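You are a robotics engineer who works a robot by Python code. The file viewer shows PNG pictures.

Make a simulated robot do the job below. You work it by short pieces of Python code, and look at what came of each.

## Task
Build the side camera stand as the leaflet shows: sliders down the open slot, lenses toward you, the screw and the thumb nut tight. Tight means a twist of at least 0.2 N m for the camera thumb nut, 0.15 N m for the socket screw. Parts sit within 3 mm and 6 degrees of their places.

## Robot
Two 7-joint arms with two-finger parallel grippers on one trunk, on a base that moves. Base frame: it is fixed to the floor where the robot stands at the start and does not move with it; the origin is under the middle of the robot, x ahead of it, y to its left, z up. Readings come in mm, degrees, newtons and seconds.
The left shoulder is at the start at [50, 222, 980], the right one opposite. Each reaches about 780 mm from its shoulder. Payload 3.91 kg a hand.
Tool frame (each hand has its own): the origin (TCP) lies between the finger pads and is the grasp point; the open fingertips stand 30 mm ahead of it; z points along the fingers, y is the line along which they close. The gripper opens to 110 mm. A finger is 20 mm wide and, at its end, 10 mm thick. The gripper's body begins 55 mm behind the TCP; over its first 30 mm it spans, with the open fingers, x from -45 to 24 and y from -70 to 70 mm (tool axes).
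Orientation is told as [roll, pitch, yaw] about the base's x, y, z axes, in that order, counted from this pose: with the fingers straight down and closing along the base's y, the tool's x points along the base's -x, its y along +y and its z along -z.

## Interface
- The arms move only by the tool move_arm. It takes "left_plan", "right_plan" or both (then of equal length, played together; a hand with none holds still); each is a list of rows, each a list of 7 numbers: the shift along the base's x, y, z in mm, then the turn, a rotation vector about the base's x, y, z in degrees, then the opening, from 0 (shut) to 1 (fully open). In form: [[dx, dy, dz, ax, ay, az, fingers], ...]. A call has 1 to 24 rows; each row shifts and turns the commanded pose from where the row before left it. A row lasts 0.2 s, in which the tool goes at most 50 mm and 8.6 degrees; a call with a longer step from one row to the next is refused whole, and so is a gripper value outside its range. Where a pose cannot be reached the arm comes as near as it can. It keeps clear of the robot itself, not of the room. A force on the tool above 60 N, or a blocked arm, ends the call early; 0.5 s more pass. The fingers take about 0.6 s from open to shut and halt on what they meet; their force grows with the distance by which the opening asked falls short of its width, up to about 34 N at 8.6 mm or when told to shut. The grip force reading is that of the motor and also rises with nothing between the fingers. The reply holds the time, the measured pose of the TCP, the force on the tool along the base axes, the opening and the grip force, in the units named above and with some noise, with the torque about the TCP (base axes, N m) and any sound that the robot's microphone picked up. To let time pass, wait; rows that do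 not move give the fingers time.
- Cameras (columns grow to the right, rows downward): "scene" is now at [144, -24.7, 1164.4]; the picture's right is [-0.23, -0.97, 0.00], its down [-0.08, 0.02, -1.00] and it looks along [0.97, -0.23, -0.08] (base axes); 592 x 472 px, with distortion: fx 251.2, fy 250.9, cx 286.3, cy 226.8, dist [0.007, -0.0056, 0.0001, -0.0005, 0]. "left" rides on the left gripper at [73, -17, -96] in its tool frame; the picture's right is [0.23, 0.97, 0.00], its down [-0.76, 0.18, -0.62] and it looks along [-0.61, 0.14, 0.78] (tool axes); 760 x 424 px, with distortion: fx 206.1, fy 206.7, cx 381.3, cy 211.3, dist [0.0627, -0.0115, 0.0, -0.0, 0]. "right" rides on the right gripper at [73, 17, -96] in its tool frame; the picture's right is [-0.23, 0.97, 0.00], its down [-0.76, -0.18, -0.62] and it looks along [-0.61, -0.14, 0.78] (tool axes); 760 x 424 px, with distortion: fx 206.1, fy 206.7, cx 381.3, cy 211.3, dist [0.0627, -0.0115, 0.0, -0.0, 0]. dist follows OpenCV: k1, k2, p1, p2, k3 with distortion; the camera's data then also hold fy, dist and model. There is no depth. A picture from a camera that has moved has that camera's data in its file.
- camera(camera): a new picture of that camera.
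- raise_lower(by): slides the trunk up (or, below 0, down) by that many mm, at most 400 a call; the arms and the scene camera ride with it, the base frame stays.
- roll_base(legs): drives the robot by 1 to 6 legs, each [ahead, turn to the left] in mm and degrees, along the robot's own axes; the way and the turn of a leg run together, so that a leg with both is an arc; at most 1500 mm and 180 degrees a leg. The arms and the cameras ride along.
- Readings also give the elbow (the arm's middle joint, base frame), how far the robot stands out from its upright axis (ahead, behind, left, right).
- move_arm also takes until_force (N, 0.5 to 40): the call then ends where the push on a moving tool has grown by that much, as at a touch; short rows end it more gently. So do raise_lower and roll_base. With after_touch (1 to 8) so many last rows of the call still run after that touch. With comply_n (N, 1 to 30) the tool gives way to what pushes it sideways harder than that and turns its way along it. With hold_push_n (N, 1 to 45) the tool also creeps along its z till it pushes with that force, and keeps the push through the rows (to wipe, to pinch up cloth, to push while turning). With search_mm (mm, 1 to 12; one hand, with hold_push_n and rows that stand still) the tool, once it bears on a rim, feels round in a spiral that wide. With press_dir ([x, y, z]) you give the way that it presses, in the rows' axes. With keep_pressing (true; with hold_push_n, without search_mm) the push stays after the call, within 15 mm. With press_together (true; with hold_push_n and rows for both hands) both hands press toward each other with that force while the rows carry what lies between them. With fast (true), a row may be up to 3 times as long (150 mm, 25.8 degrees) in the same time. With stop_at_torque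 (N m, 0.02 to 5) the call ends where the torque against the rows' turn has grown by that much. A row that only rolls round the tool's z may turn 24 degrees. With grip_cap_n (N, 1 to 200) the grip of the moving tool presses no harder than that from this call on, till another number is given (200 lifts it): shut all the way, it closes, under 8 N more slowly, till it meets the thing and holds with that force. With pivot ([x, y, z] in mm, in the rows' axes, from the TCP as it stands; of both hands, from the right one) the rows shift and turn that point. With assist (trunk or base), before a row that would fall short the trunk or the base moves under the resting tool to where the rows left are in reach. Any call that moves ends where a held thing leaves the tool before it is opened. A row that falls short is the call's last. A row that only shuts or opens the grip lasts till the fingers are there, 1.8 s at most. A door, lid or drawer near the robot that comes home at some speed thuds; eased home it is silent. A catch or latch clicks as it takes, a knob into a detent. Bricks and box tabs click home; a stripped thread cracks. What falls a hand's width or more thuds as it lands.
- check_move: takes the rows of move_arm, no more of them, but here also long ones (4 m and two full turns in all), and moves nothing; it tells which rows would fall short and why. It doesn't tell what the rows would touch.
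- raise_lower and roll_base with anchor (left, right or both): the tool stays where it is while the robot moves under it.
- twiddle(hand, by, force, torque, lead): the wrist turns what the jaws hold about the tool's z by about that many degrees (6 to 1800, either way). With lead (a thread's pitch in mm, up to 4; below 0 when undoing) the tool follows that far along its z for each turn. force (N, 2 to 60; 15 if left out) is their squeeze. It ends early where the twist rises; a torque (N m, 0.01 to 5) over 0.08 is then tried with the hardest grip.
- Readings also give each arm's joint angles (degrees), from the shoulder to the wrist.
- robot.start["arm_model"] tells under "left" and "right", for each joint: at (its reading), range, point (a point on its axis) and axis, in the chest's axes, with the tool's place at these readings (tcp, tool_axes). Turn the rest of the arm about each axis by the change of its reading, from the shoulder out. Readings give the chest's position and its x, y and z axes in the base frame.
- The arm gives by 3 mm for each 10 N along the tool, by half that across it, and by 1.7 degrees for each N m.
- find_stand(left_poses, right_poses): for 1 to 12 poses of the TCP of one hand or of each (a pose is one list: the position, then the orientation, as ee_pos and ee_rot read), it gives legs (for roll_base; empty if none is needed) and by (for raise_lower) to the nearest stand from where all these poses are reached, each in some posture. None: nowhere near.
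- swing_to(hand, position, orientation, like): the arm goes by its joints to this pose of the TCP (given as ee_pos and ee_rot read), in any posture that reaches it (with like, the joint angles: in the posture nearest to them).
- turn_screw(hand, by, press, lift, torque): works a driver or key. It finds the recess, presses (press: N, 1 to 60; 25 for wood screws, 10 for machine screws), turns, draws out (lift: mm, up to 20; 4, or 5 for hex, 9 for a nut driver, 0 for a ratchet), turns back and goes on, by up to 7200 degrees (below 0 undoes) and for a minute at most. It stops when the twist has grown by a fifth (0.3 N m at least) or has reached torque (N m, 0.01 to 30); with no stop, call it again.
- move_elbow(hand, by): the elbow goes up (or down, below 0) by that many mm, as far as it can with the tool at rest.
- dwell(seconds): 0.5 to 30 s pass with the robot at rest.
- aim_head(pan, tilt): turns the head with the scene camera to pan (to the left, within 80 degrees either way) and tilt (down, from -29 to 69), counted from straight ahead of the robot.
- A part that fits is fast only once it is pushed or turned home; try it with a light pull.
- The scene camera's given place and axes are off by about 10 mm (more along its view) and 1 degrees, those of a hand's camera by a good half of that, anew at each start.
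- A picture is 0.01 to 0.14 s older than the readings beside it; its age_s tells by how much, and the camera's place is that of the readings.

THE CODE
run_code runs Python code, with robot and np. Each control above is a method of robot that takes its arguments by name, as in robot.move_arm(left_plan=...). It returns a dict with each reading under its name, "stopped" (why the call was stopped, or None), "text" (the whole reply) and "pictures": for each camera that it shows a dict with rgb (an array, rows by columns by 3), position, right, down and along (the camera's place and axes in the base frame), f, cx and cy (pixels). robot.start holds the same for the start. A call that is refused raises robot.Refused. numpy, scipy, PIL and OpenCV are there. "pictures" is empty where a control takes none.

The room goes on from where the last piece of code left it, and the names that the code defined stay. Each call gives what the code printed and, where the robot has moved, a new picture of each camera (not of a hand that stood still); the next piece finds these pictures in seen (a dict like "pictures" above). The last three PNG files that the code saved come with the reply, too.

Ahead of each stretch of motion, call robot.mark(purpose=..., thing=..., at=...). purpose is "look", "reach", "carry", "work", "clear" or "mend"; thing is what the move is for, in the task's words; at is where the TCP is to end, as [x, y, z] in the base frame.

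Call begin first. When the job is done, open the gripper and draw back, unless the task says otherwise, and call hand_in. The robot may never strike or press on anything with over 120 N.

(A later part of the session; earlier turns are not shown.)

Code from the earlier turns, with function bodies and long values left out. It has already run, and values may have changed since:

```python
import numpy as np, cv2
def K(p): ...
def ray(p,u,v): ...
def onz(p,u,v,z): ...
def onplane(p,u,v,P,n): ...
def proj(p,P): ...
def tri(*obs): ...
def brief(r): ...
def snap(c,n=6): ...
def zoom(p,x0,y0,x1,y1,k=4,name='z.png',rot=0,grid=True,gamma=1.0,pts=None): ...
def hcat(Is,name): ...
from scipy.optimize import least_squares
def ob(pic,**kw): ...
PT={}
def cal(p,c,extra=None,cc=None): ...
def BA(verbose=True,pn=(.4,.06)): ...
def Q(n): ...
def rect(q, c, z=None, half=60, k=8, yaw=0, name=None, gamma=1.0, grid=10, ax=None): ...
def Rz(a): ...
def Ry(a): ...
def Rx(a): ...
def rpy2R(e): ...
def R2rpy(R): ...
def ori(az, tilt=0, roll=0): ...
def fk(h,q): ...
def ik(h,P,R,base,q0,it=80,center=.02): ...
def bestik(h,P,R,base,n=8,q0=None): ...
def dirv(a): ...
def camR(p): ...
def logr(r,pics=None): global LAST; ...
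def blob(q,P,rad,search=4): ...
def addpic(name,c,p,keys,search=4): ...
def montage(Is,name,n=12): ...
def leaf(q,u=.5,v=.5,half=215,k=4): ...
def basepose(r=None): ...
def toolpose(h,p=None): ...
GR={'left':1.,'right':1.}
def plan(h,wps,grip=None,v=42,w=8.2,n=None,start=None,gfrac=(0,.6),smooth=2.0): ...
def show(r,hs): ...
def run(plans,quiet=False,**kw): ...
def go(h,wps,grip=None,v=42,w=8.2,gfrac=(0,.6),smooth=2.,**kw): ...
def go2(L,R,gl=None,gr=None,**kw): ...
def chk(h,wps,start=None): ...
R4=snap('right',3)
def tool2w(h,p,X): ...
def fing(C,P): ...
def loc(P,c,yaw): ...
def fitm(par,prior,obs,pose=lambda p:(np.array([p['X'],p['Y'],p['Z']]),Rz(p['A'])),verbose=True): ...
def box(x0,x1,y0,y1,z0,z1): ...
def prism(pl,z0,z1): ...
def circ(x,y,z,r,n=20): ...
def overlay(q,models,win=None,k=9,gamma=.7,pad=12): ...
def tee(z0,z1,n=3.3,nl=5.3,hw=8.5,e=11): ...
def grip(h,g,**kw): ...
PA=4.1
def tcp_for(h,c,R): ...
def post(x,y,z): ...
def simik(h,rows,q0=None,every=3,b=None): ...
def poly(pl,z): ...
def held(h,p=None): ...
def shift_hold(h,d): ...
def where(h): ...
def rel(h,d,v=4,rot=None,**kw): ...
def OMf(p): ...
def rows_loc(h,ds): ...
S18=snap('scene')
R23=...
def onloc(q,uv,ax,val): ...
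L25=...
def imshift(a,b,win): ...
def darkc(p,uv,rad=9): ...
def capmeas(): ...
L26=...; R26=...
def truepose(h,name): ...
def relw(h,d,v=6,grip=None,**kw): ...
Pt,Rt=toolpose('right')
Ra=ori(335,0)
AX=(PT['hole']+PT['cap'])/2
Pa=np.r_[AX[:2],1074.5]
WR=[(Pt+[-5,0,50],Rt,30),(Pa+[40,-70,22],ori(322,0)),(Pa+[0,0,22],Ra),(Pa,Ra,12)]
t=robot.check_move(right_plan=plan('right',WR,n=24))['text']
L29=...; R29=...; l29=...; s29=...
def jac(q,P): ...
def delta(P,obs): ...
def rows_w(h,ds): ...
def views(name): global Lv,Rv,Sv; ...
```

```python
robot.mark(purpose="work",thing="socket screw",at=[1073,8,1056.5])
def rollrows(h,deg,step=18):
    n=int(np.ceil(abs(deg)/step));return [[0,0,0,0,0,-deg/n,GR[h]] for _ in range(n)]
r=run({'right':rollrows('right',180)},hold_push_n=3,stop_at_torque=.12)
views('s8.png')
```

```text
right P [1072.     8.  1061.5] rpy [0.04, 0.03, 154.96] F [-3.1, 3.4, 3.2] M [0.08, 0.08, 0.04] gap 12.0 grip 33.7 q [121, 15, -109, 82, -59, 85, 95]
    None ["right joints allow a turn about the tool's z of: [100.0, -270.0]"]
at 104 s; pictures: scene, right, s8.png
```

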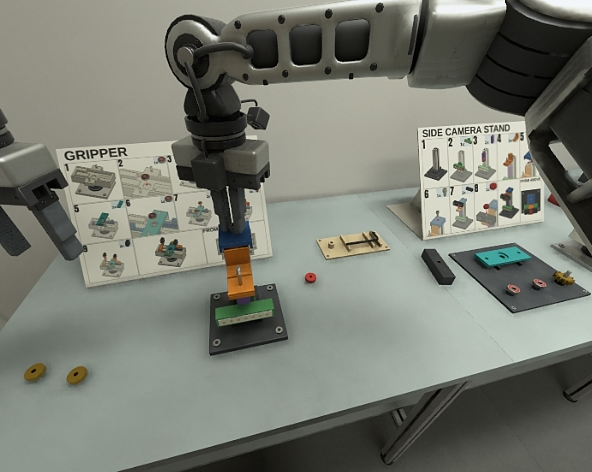

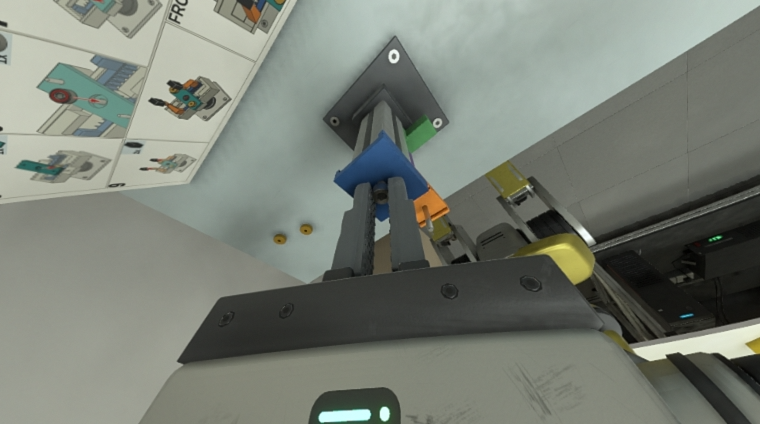

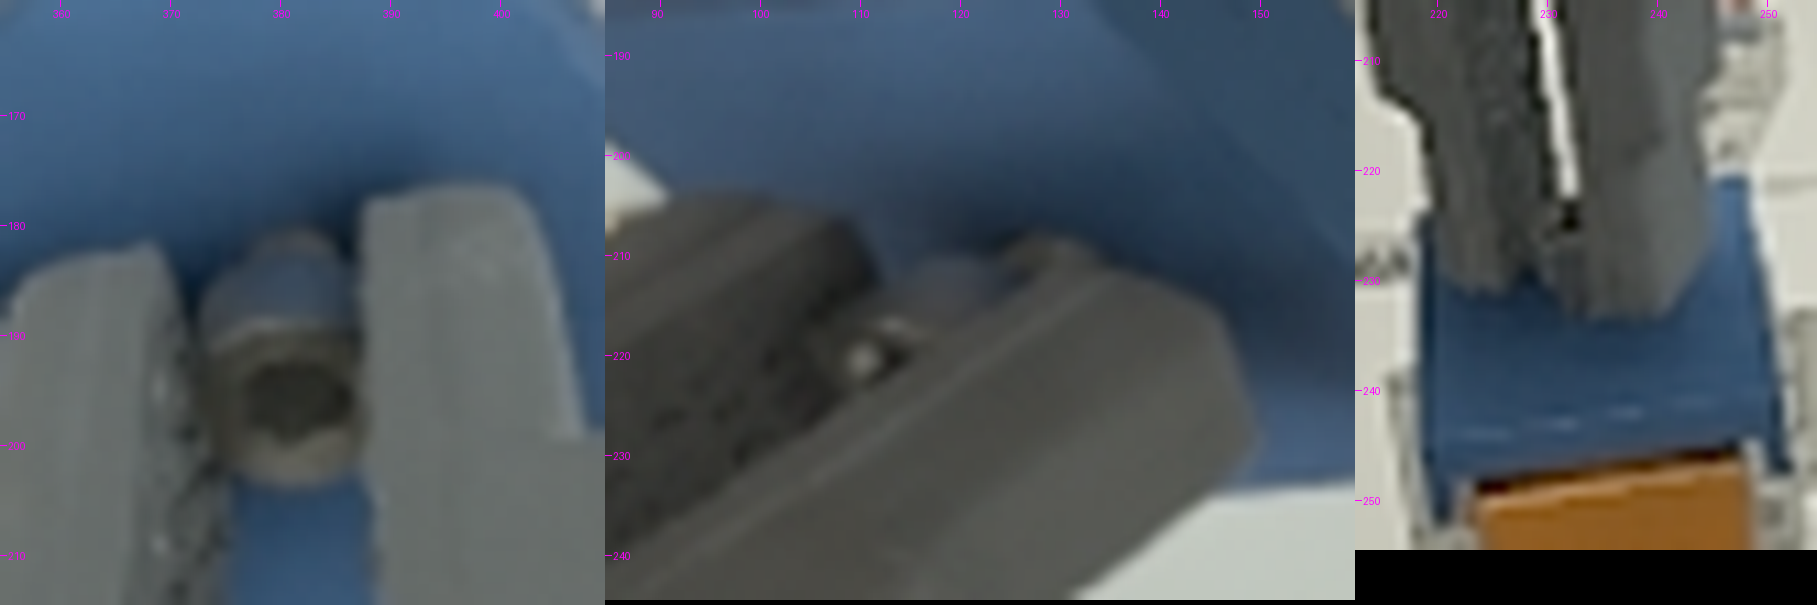

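```python
r=run({'right':rows_w('right',[(-.35,.35,.3)])})
r=robot.twiddle(hand='right',by=720,force=15,lead=1.25,torque=.22);logr(r);show(r,['right']);GR['right']=r['right_finger_gap']/110
views('s9.png')
```

```text
right P [1072.     8.  1061.5] rpy [0.02, 0.05, 154.84] F [-2.2, 2.3, 1.8] M [0.08, 0.09, 0.0] gap 12.0 grip 34.0 q [121, 15, -109, 82, -59, 85, 96]
    None ["right joints allow a turn about the tool's z of: [100.0, -270.0]"]
right P [1073.4    7.4 1060.1] rpy [0.13, -0.64, 154.84] F [0.0, -0.3, -0.3] M [0.03, -0.02, 0.0] gap 21.1 grip 0.0 q [112, 16, -96, 82, -69, 93, 99]
    None ['left_mean force: [0.31, -0.01, 0.13]', 'right_mean force: [0.12, -0.2, 0.1]', 'fingers rolled: 720.0', 'strokes: 5']
at 136 s; pictures: scene, right, s9.png
```

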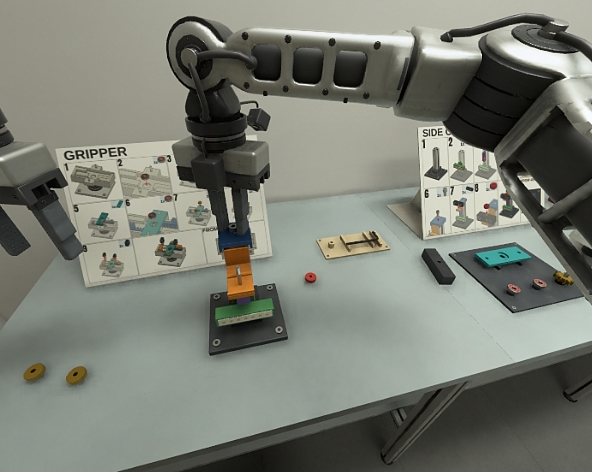

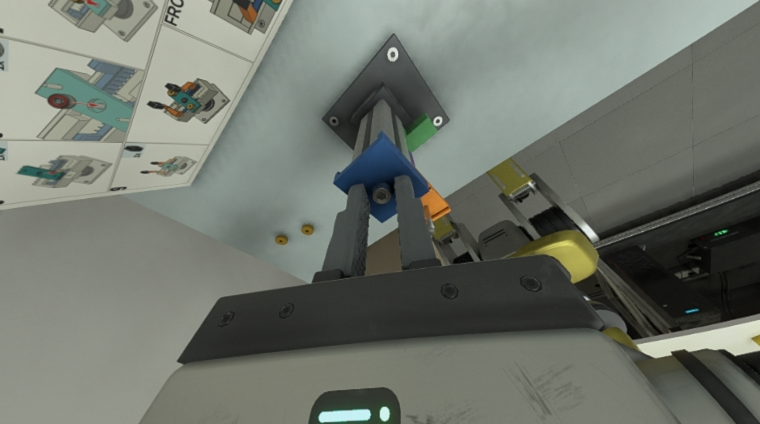

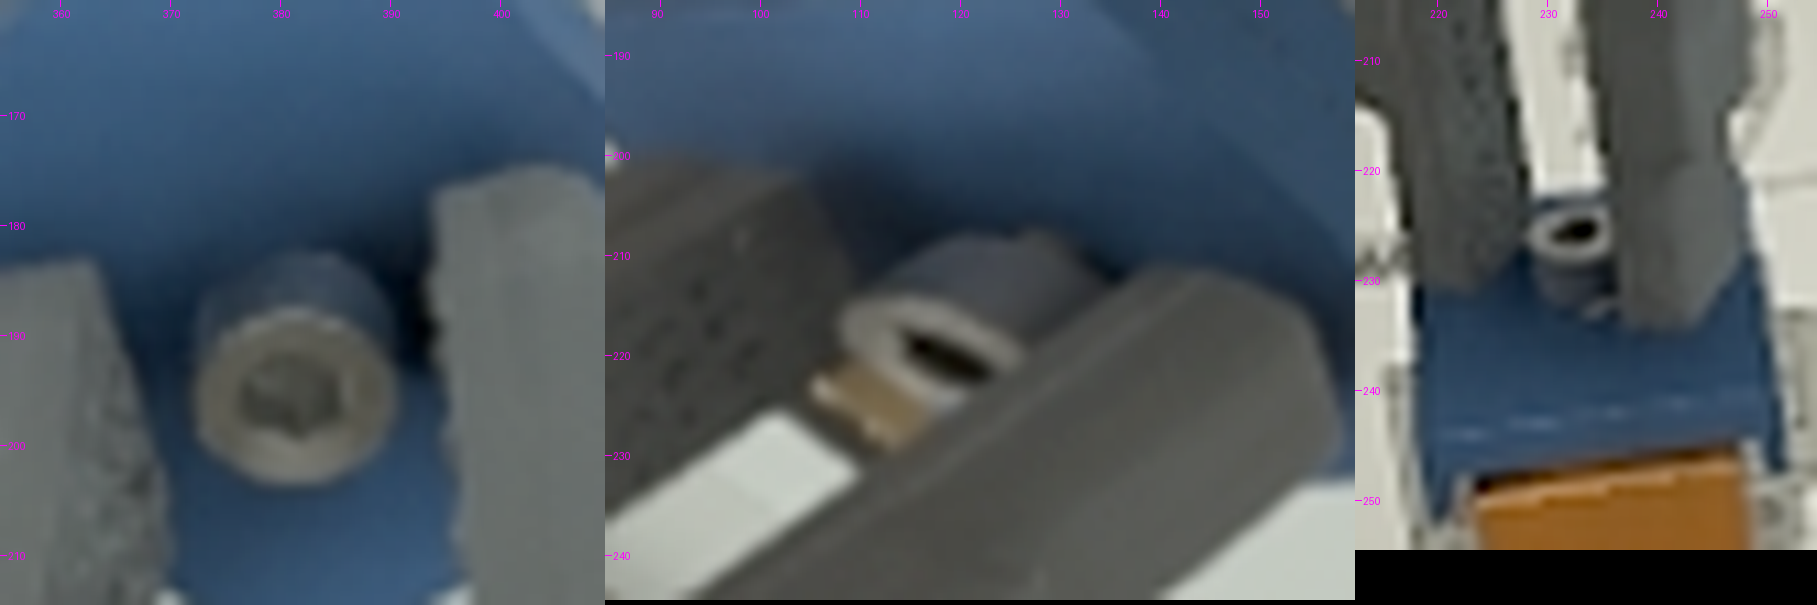

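```python
delta(PT['cap']+[0,0,5],[(l29,(118.7,219.8),(130.4,211.6)),(s29,(232.2,225.5),(233.8,231.7))])
r=robot.twiddle(hand='right',by=1300,force=15,lead=1.25,torque=.24);logr(r);show(r,['right']);GR['right']=r['right_finger_gap']/110
views('s10.png')
```

```text
[-0.15, 1.14, 11.25] [-0.04, 0.24, -0.05, 0.45]
right P [1072.4    6.8 1055.6] rpy [-0.1, -0.79, -139.23] F [0.8, 0.5, 0.3] M [0.01, 0.0, -0.02] gap 20.0 grip 0.0 q [108, 16, -92, 82, -72, 96, 34]
    it turns too hard, or the strokes slip, at about 0.20 N m ['left_mean force: [-0.07, 0.14, 0.23]', 'right_mean force: [-0.2, 0.15, -0.34]', 'fingers rolled: 1006.0', 'strokes: 9', 'stopped: it turns too hard, or the strokes slip, at about 0.20 N m']
at 187 s; pictures: scene, right, s10.png
```

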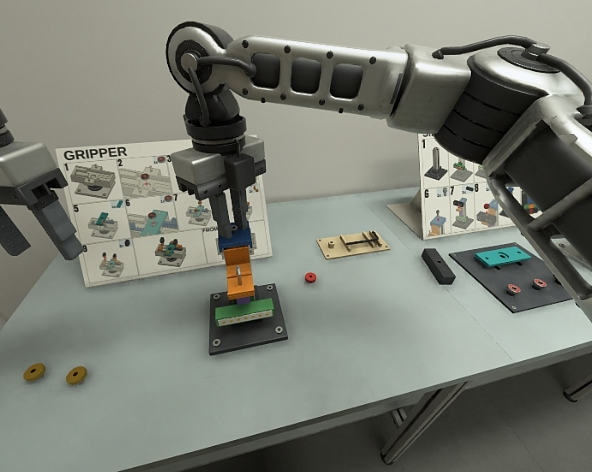

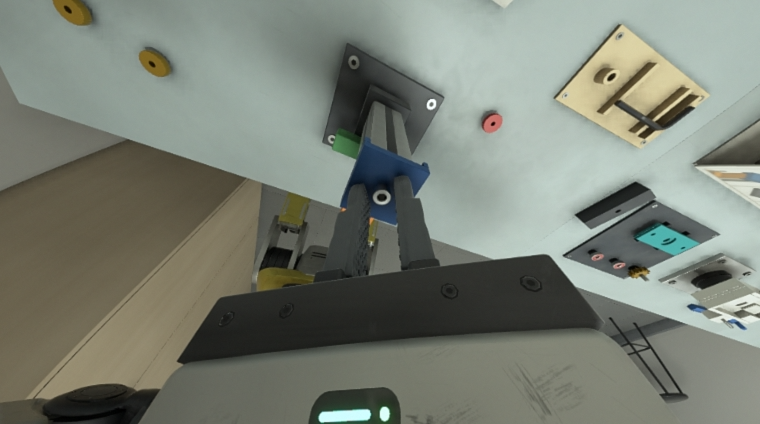

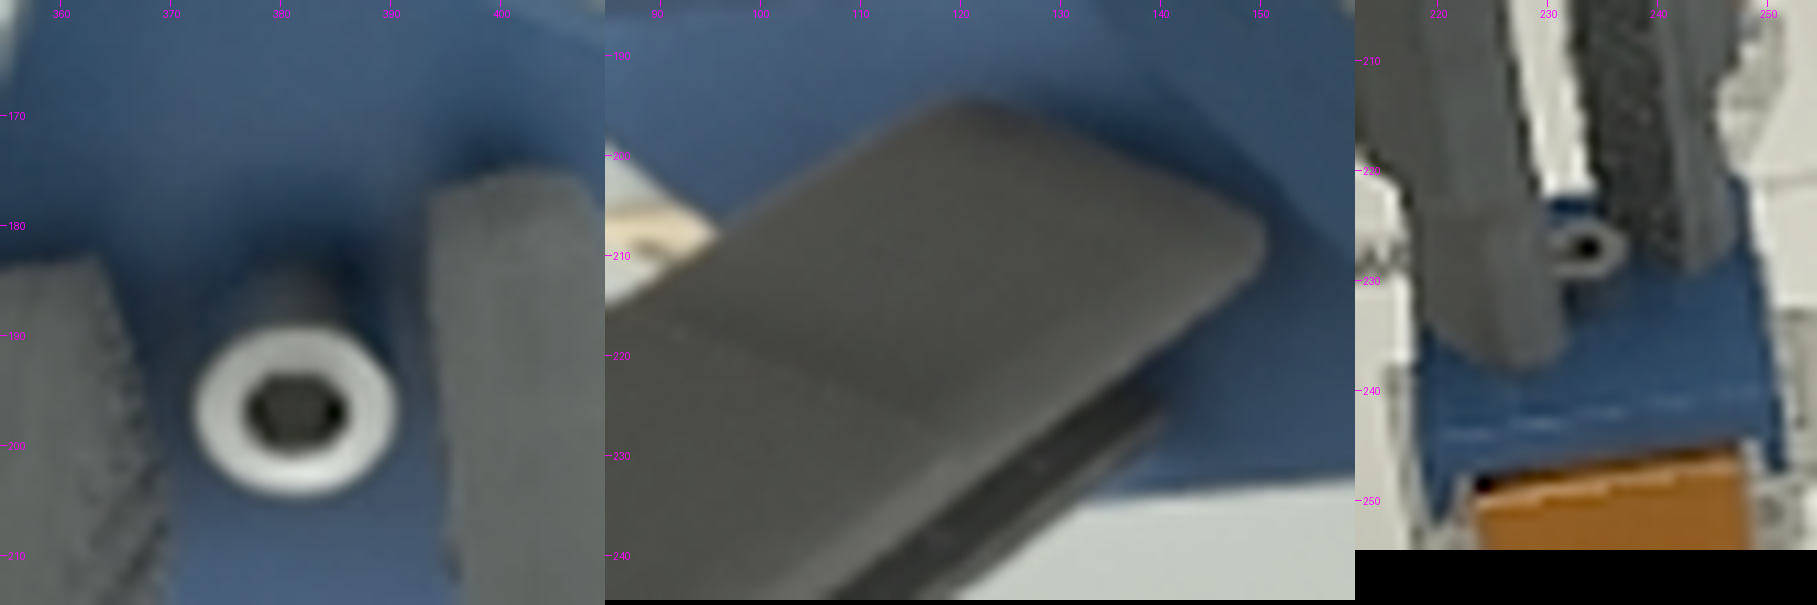

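```python
r=grip('right',0)
Ra_=snap('right',4)
for i in range(3):
    r=run({'right':rollrows('right',6,2)},stop_at_torque=.3)
    if r['stopped']:break
Rb_=snap('right',4)
P,R=toolpose('right')
hcat([rect(cal(x,'right'),PT['cap']+[0,0,8],half=10,k=30,grid=0,gamma=.7) for x in(Ra_,Rb_)],'s11.png')
```

```text
right P [1072.4    6.9 1055.5] rpy [-0.11, -0.79, -139.24] F [0.9, -0.7, -0.1] M [0.0, -0.01, -0.01] gap 12.0 grip 34.2 q [108, 16, -92, 82, -72, 96, 34]
    None ['left_mean force: [-0.01, -0.09, 0.2]', 'right_mean force: [-0.12, -0.17, 0.28]', "right joints allow a turn about the tool's z of: [160.0, -200.0]"]
right P [1073.7    7.9 1056.1] rpy [-0.13, -0.78, -144.98] F [0.8, -0.7, 0.2] M [-0.02, 0.02, 0.15] gap 12.1 grip 34.9 q [109, 16, -92, 82, -72, 96, 40]
    None ["right joints allow a turn about the tool's z of: [160.0, -210.0]"]
right P [1074.     9.  1056.2] rpy [-0.12, -0.9, -151.01] F [0.2, -0.4, 1.0] M [0.0, 0.02, 0.07] gap 12.1 grip 34.0 q [109, 16, -93, 82, -72, 96, 46]
    None ["right joints allow a turn about the tool's z of: [130.0, -220.0]"]
right P [1073.7    8.9 1056.8] rpy [-0.09, -0.87, -157.21] F [-1.1, -0.1, 0.5] M [0.02, 0.0, 0.06] gap 12.0 grip 33.8 q [109, 17, -93, 82, -71, 95, 52]
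    None ["right joints allow a turn about the tool's z of: [140.0, -220.0]"]
at 190 s; pictures: scene, right, s11.png
```

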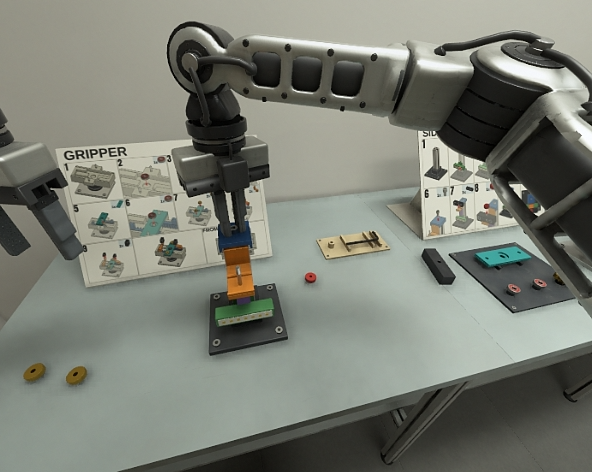

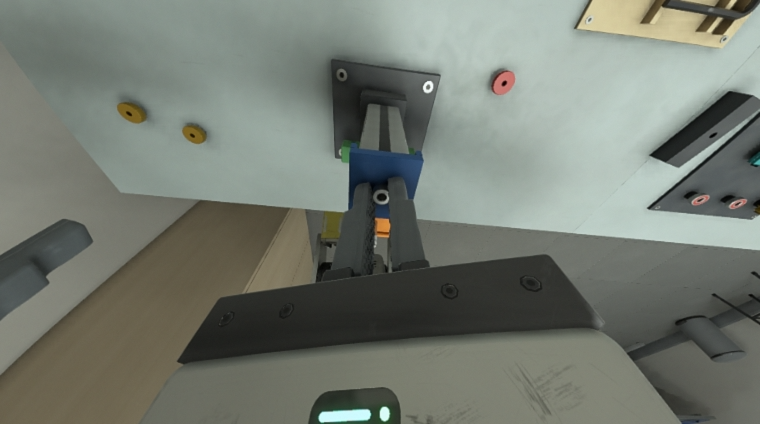

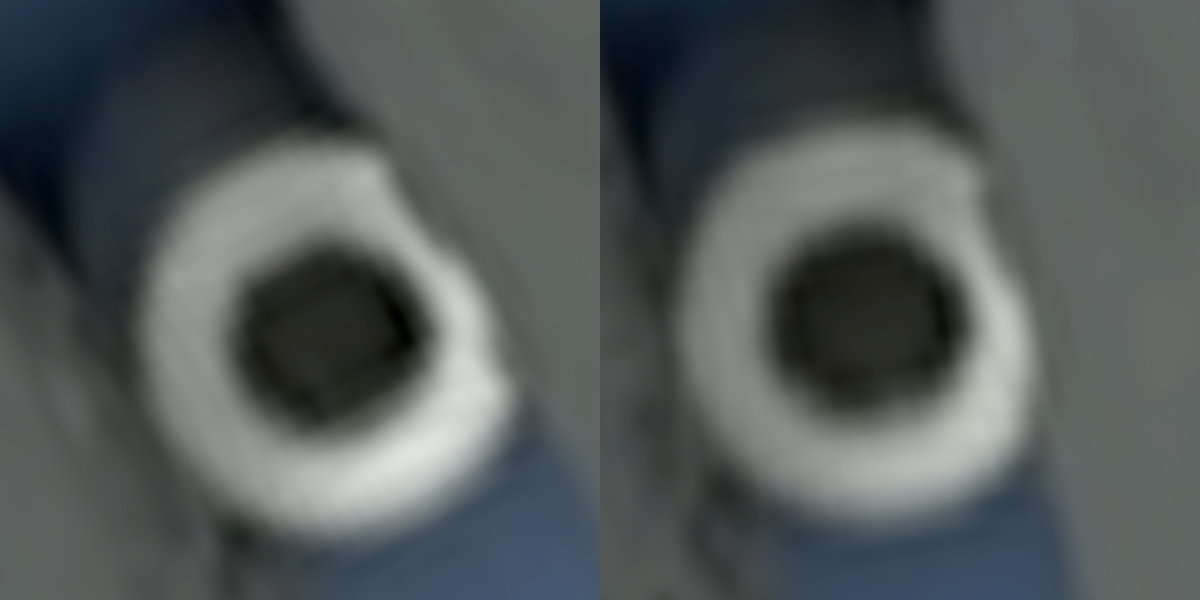

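```python
def hexang(p,h='right',z=8,guess=(381.4,196.8),P0=None,name=None):
    q=cal(p,h);zc=PT['cap'][2]+z if P0 is None else P0;C=onz(q,*guess,zc);g=(p['rgb'].astype(float).mean(2))
    u0,v0=int(round(guess[0])),int(round(guess[1]));U,V=np.meshgrid(np.arange(u0-8,u0+9),np.arange(v0-8,v0+9))
    XY=np.array([onz(q,u,v,zc)[:2]-C[:2] for u,v in zip(U.ravel(),V.ravel())]);val=g[V.ravel(),U.ravel()]
    rr=np.hypot(*XY.T);m=(rr<4.5)&(rr>1.5);XY=XY[m];val=val[m]
    from scipy.special import erf
    def f(x,a):
        an=np.radians(a+60*np.arange(6));d=((XY-x[:2])@np.array([np.cos(an),np.sin(an)])).max(1)-x[2]
        return x[4]+(x[5]+XY@x[6:8])*(.5+.5*erf(d/x[3]))-val
    cs=[least_squares(f,[0,0,3.1,.6,val.min(),np.ptp(val),0,0],args=(a,)).cost for a in range(0,60,3)]
    return 3*int(np.argmin(cs)),np.round(np.sqrt(2*np.array([min(cs),max(cs)])/len(val)),1)
Rc_=snap('right',10)
print(hexang(Rv),hexang(Ra_),hexang(Rb_),hexang(Rc_))
hcat([zoom(x,368,184,396,210,20,None) for x in(Rv,Ra_,Rc_)],'s12.png')
```

```text
(33, array([11.1, 13.2])) (36, array([12., 13.])) (15, array([ 9.4, 11.9])) (18, array([ 9.3, 11.6]))
at 190 s; pictures: s12.png
```

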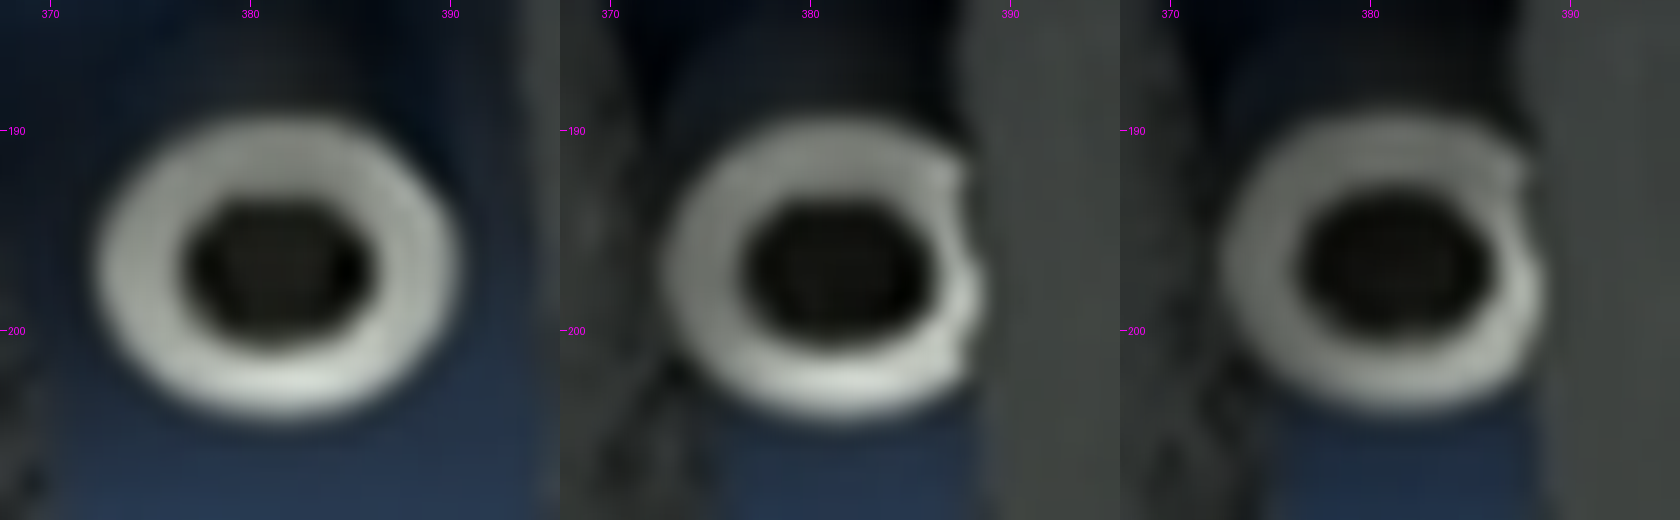

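```python
r=run({'right':rollrows('right',60,2.5)},stop_at_torque=.2)
Rd_=snap('right',8);print(hexang(Rd_));zoom(Rd_,368,184,396,210,20,'s13.png')
```

```text
right P [1072.7    8.7 1056.6] rpy [0.05, -0.74, 142.8] F [-0.4, -3.5, 1.1] M [-0.09, 0.05, 0.06] gap 12.0 grip 34.2 q [113, 16, -98, 82, -68, 92, 111]
    None ["right joints allow a turn about the tool's z of: [90.0, -280.0]"]
(0, array([4.9, 5.7]))
at 196 s; pictures: scene, right, s13.png
```

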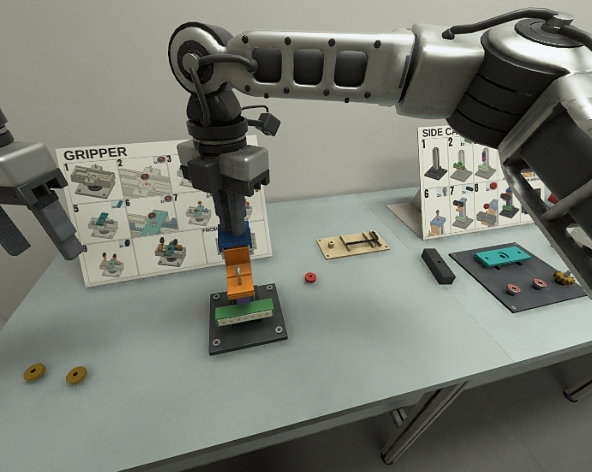

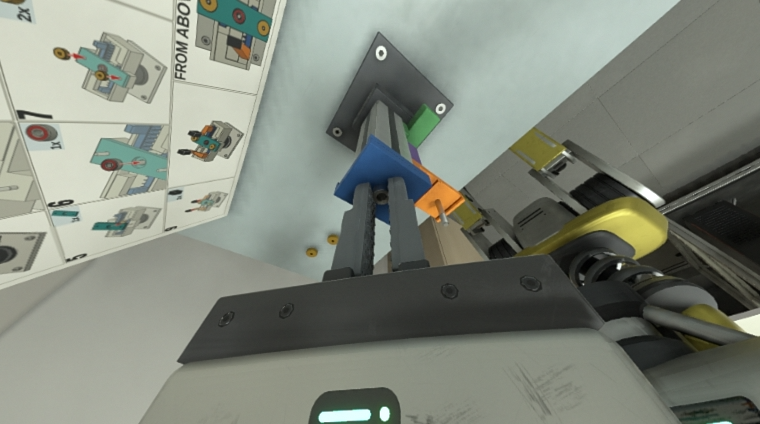

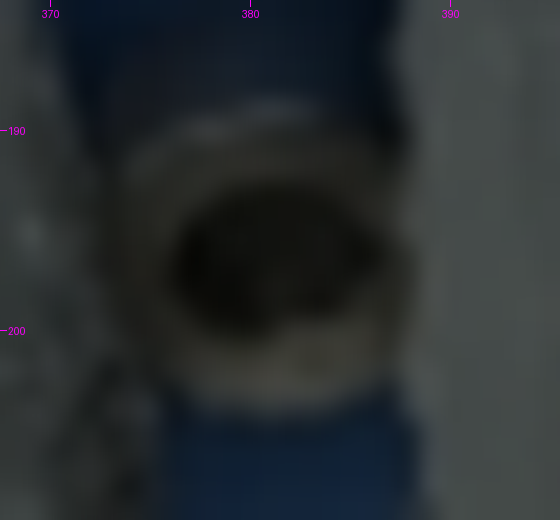

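```python
r=grip('right',.185)
Re_=snap('right',8);Le_=snap('left',8);Se_=snap('scene',8)
r=robot.twiddle(hand='right',by=45,force=34,lead=1.25,torque=.25);logr(r);show(r,['right']);GR['right']=r['right_finger_gap']/110
Rf_=snap('right',8);Lf_=snap('left',8);Sf_=snap('scene',8)
print(hexang(Re_),hexang(Rf_))
hcat([zoom(Re_,366,178,398,210,14,None,gamma=.6),zoom(Rf_,366,178,398,210,14,None,gamma=.6),zoom(Le_,100,195,145,235,11,None,gamma=.6),zoom(Lf_,100,195,145,235,11,None,gamma=.6)],'s14.png')
```

```text
right P [1072.3    8.  1055.5] rpy [-0.27, -0.79, 142.7] F [-0.2, 0.7, 0.6] M [-0.04, -0.02, 0.0] gap 20.2 grip 0.1 q [113, 17, -98, 83, -68, 91, 111]
    None ['left_mean force: [0.1, -0.12, 0.4]', 'right_mean force: [-0.33, -1.51, -0.12]', "right joints allow a turn about the tool's z of: [90.0, -280.0]"]
right P [1072.9    9.6 1054.6] rpy [0.47, -0.88, 97.75] F [-0.2, -0.8, 0.9] M [0.0, 0.01, 0.01] gap 19.7 grip 0.0 q [113, 17, -99, 83, -67, 91, 156]
    None ['left_mean force: [-0.13, 0.09, 0.35]', 'right_mean force: [0.01, 0.53, 0.06]', 'fingers rolled: 45.0', 'strokes: 1']
(18, array([7.3, 8.9])) (39, array([10.9, 12. ]))
at 201 s; pictures: scene, right, s14.png
```

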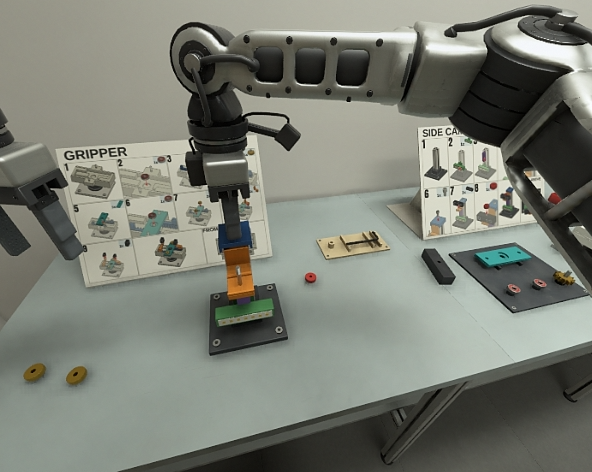

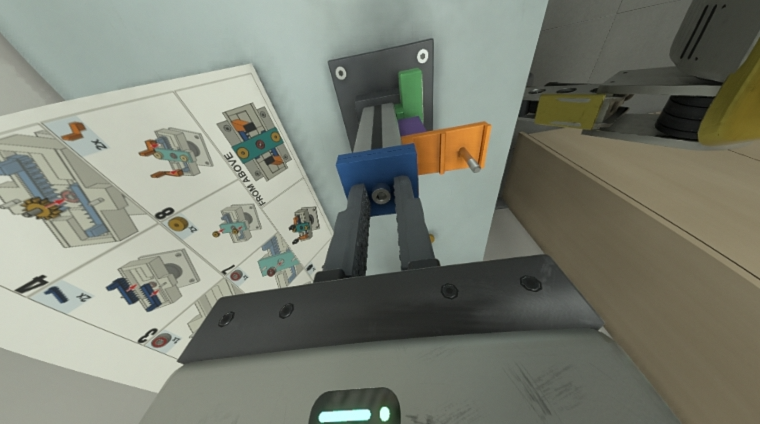

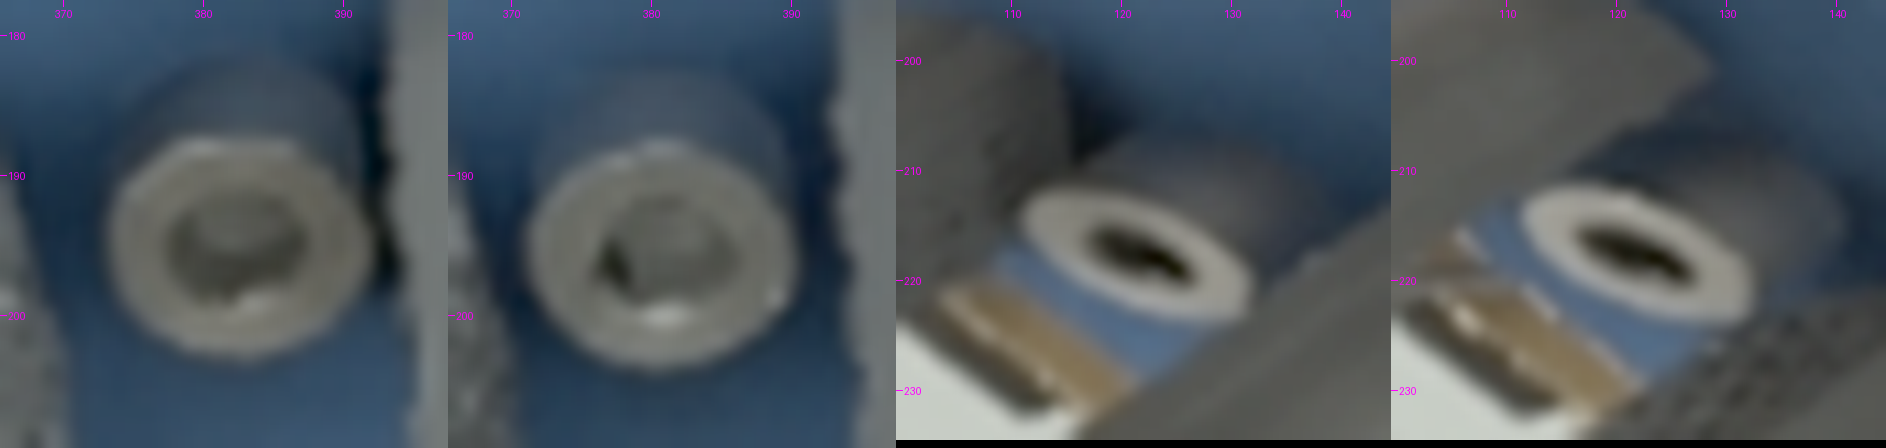

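```python
delta(PT['cap']+[0,0,5],[(l29,np.array((121.8,217.5))-imshift(L29,Lf_,(40,70,120,130)),(130.4,211.6)),(s29,(233.0,227.0),(233.8,231.7))])
P,R=toolpose('right')
r=go('right',[([1072.8,8.2,1055.3],ori(200,0))],w=8.2,smooth=1.,quiet=True)
r=grip('right',0)
r=run({'right':rollrows('right',24,3)},stop_at_torque=.18);print(r['text'])
```

```text
[-0.05, 0.32, 8.11] [-0.05, 0.27, -0.06, 0.5]
right P [1071.6    8.1 1056.2] rpy [-0.15, 0.2, -159.99] F [-1.4, 1.6, 0.6] M [0.06, 0.0, -0.01] gap 11.8 grip 33.9 q [107, 17, -89, 83, -75, 97, 56]
    None ['left_mean force: [0.11, -0.06, 0.08]', 'right_mean force: [-0.49, 0.88, -0.14]', "right joints allow a turn about the tool's z of: [120.0, -230.0]"]
right P [1071.6    8.4 1055.9] rpy [-0.24, 0.3, 176.29] F [-0.3, 2.8, -0.6] M [0.01, 0.0, 0.1] gap 11.3 grip 33.9 q [108, 17, -91, 83, -74, 96, 80]
    None ["right joints allow a turn about the tool's z of: [120.0, -250.0]"]
time: 207.2
left_ee_pos: [1029.8, 233.1, 1078.6]
left_ee_rot: [-0.1, 0.1, -14.6]
left_wrist_force: [0.0, 0.0, -0.7]
left_moment: [0.0, -0.01, 0.02]
left_finger_gap: 64.1
left_grasp_force: 0.0
left_joint angles: [118.8, 41.4, -101.7, 93.7, 111.9, -96.4, 27.4]
left_elbow: [807.2, 409.3, 1234.0]
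right_ee_pos: [1072.2, 7.3, 1056.5]
right_ee_rot: [-0.2, 0.4, 176.3]
right_wrist_force: [-0.3, 2.8, -0.6]
right_moment: [0.01, 0.0, 0.1]
right_finger_gap: 11.3
right_grasp_force: 33.9
right_joint angles: [107.9, 17.3, -90.7, 83.4, -73.8, 96.1, 79.9]
right_elbow: [983.9, -267.4, 1209.4]
right joints allow a turn about the tool's z of: [120.0, -250.0]
trunk travel left (down, up): [-361.0, 121.0]
robot x, y, heading: [612.8, -33.3, 9.3]
stands out: [551.0, 293.0, 473.0, 350.0]
chest position: [614.7, -30.4, 1118.9]
chest axes: [[0.987, 0.1605, -0.0001], [-0.1605, 0.987, -0.0005], [0.0, 0.0005, 1.0]]
head pan, tilt: [-18.0, 36.0]
at 207 s; pictures: scene, right
```

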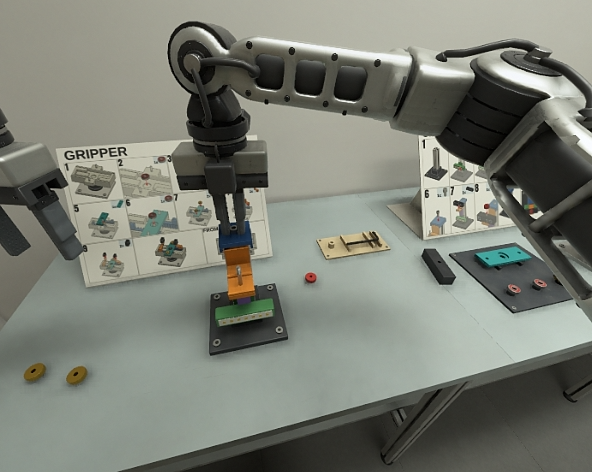

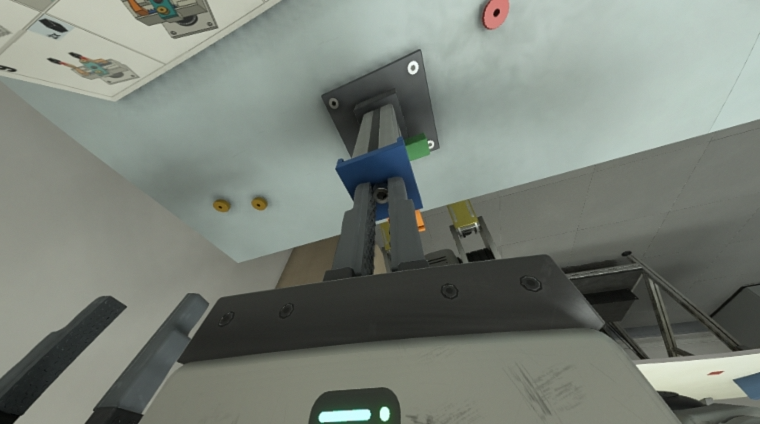

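```python
KC=np.array([1238.,-305,838])
hcat([rect(q,KC,half=62,k=7,yaw=PA) for q in(Q('R4'),Q('R23'))],'k1.png')
hcat([zoom(R4,415,100,505,155,10,None,gamma=.7),zoom(R23,435,5,550,80,9,None,gamma=.7)],'k2.png')
hcat([zoom(R26,360,195,430,275,9,None,gamma=.7),zoom(L25,100,120,215,190,10,None,gamma=.7)],'k3.png')
d=imshift(Le_,Lf_,(112,208,133,224));A=cv2.warpAffine(Lf_['rgb'],np.float32([[1,0,-d[0]],[0,1,-d[1]]]),(760,424),flags=cv2.INTER_CUBIC)
print(d,np.abs(A[214:222,116:128].astype(int)-Le_['rgb'][214:222,116:128]).mean(2).round())
```

```text
[ 0.5 -0. ] [[27. 25. 29. 31. 34. 33. 27. 15.  3.  2.  3.  5.]
 [ 1.  4.  8. 16. 19. 23. 26. 21. 13. 10.  7.  1.]
 [14. 21.  8.  3.  5.  8. 17. 17. 11.  8.  7.  0.]
 [ 2. 14. 12.  4.  2.  2.  4.  9.  8.  9.  5.  1.]
 [16.  2.  1.  1.  2.  1.  1.  1.  5.  6.  6.  1.]
 [16.  9.  7.  1.  1.  0.  3.  1.  0.  4.  3.  0.]
 [ 9.  7.  6.  2.  0.  0.  4.  1.  4.  4.  1.  1.]
 [ 1.  1.  4.  4.  2.  1.  1.  4.  7.  6.  3.  4.]]
at 207 s; pictures: k1.png, k2.png, k3.png
```

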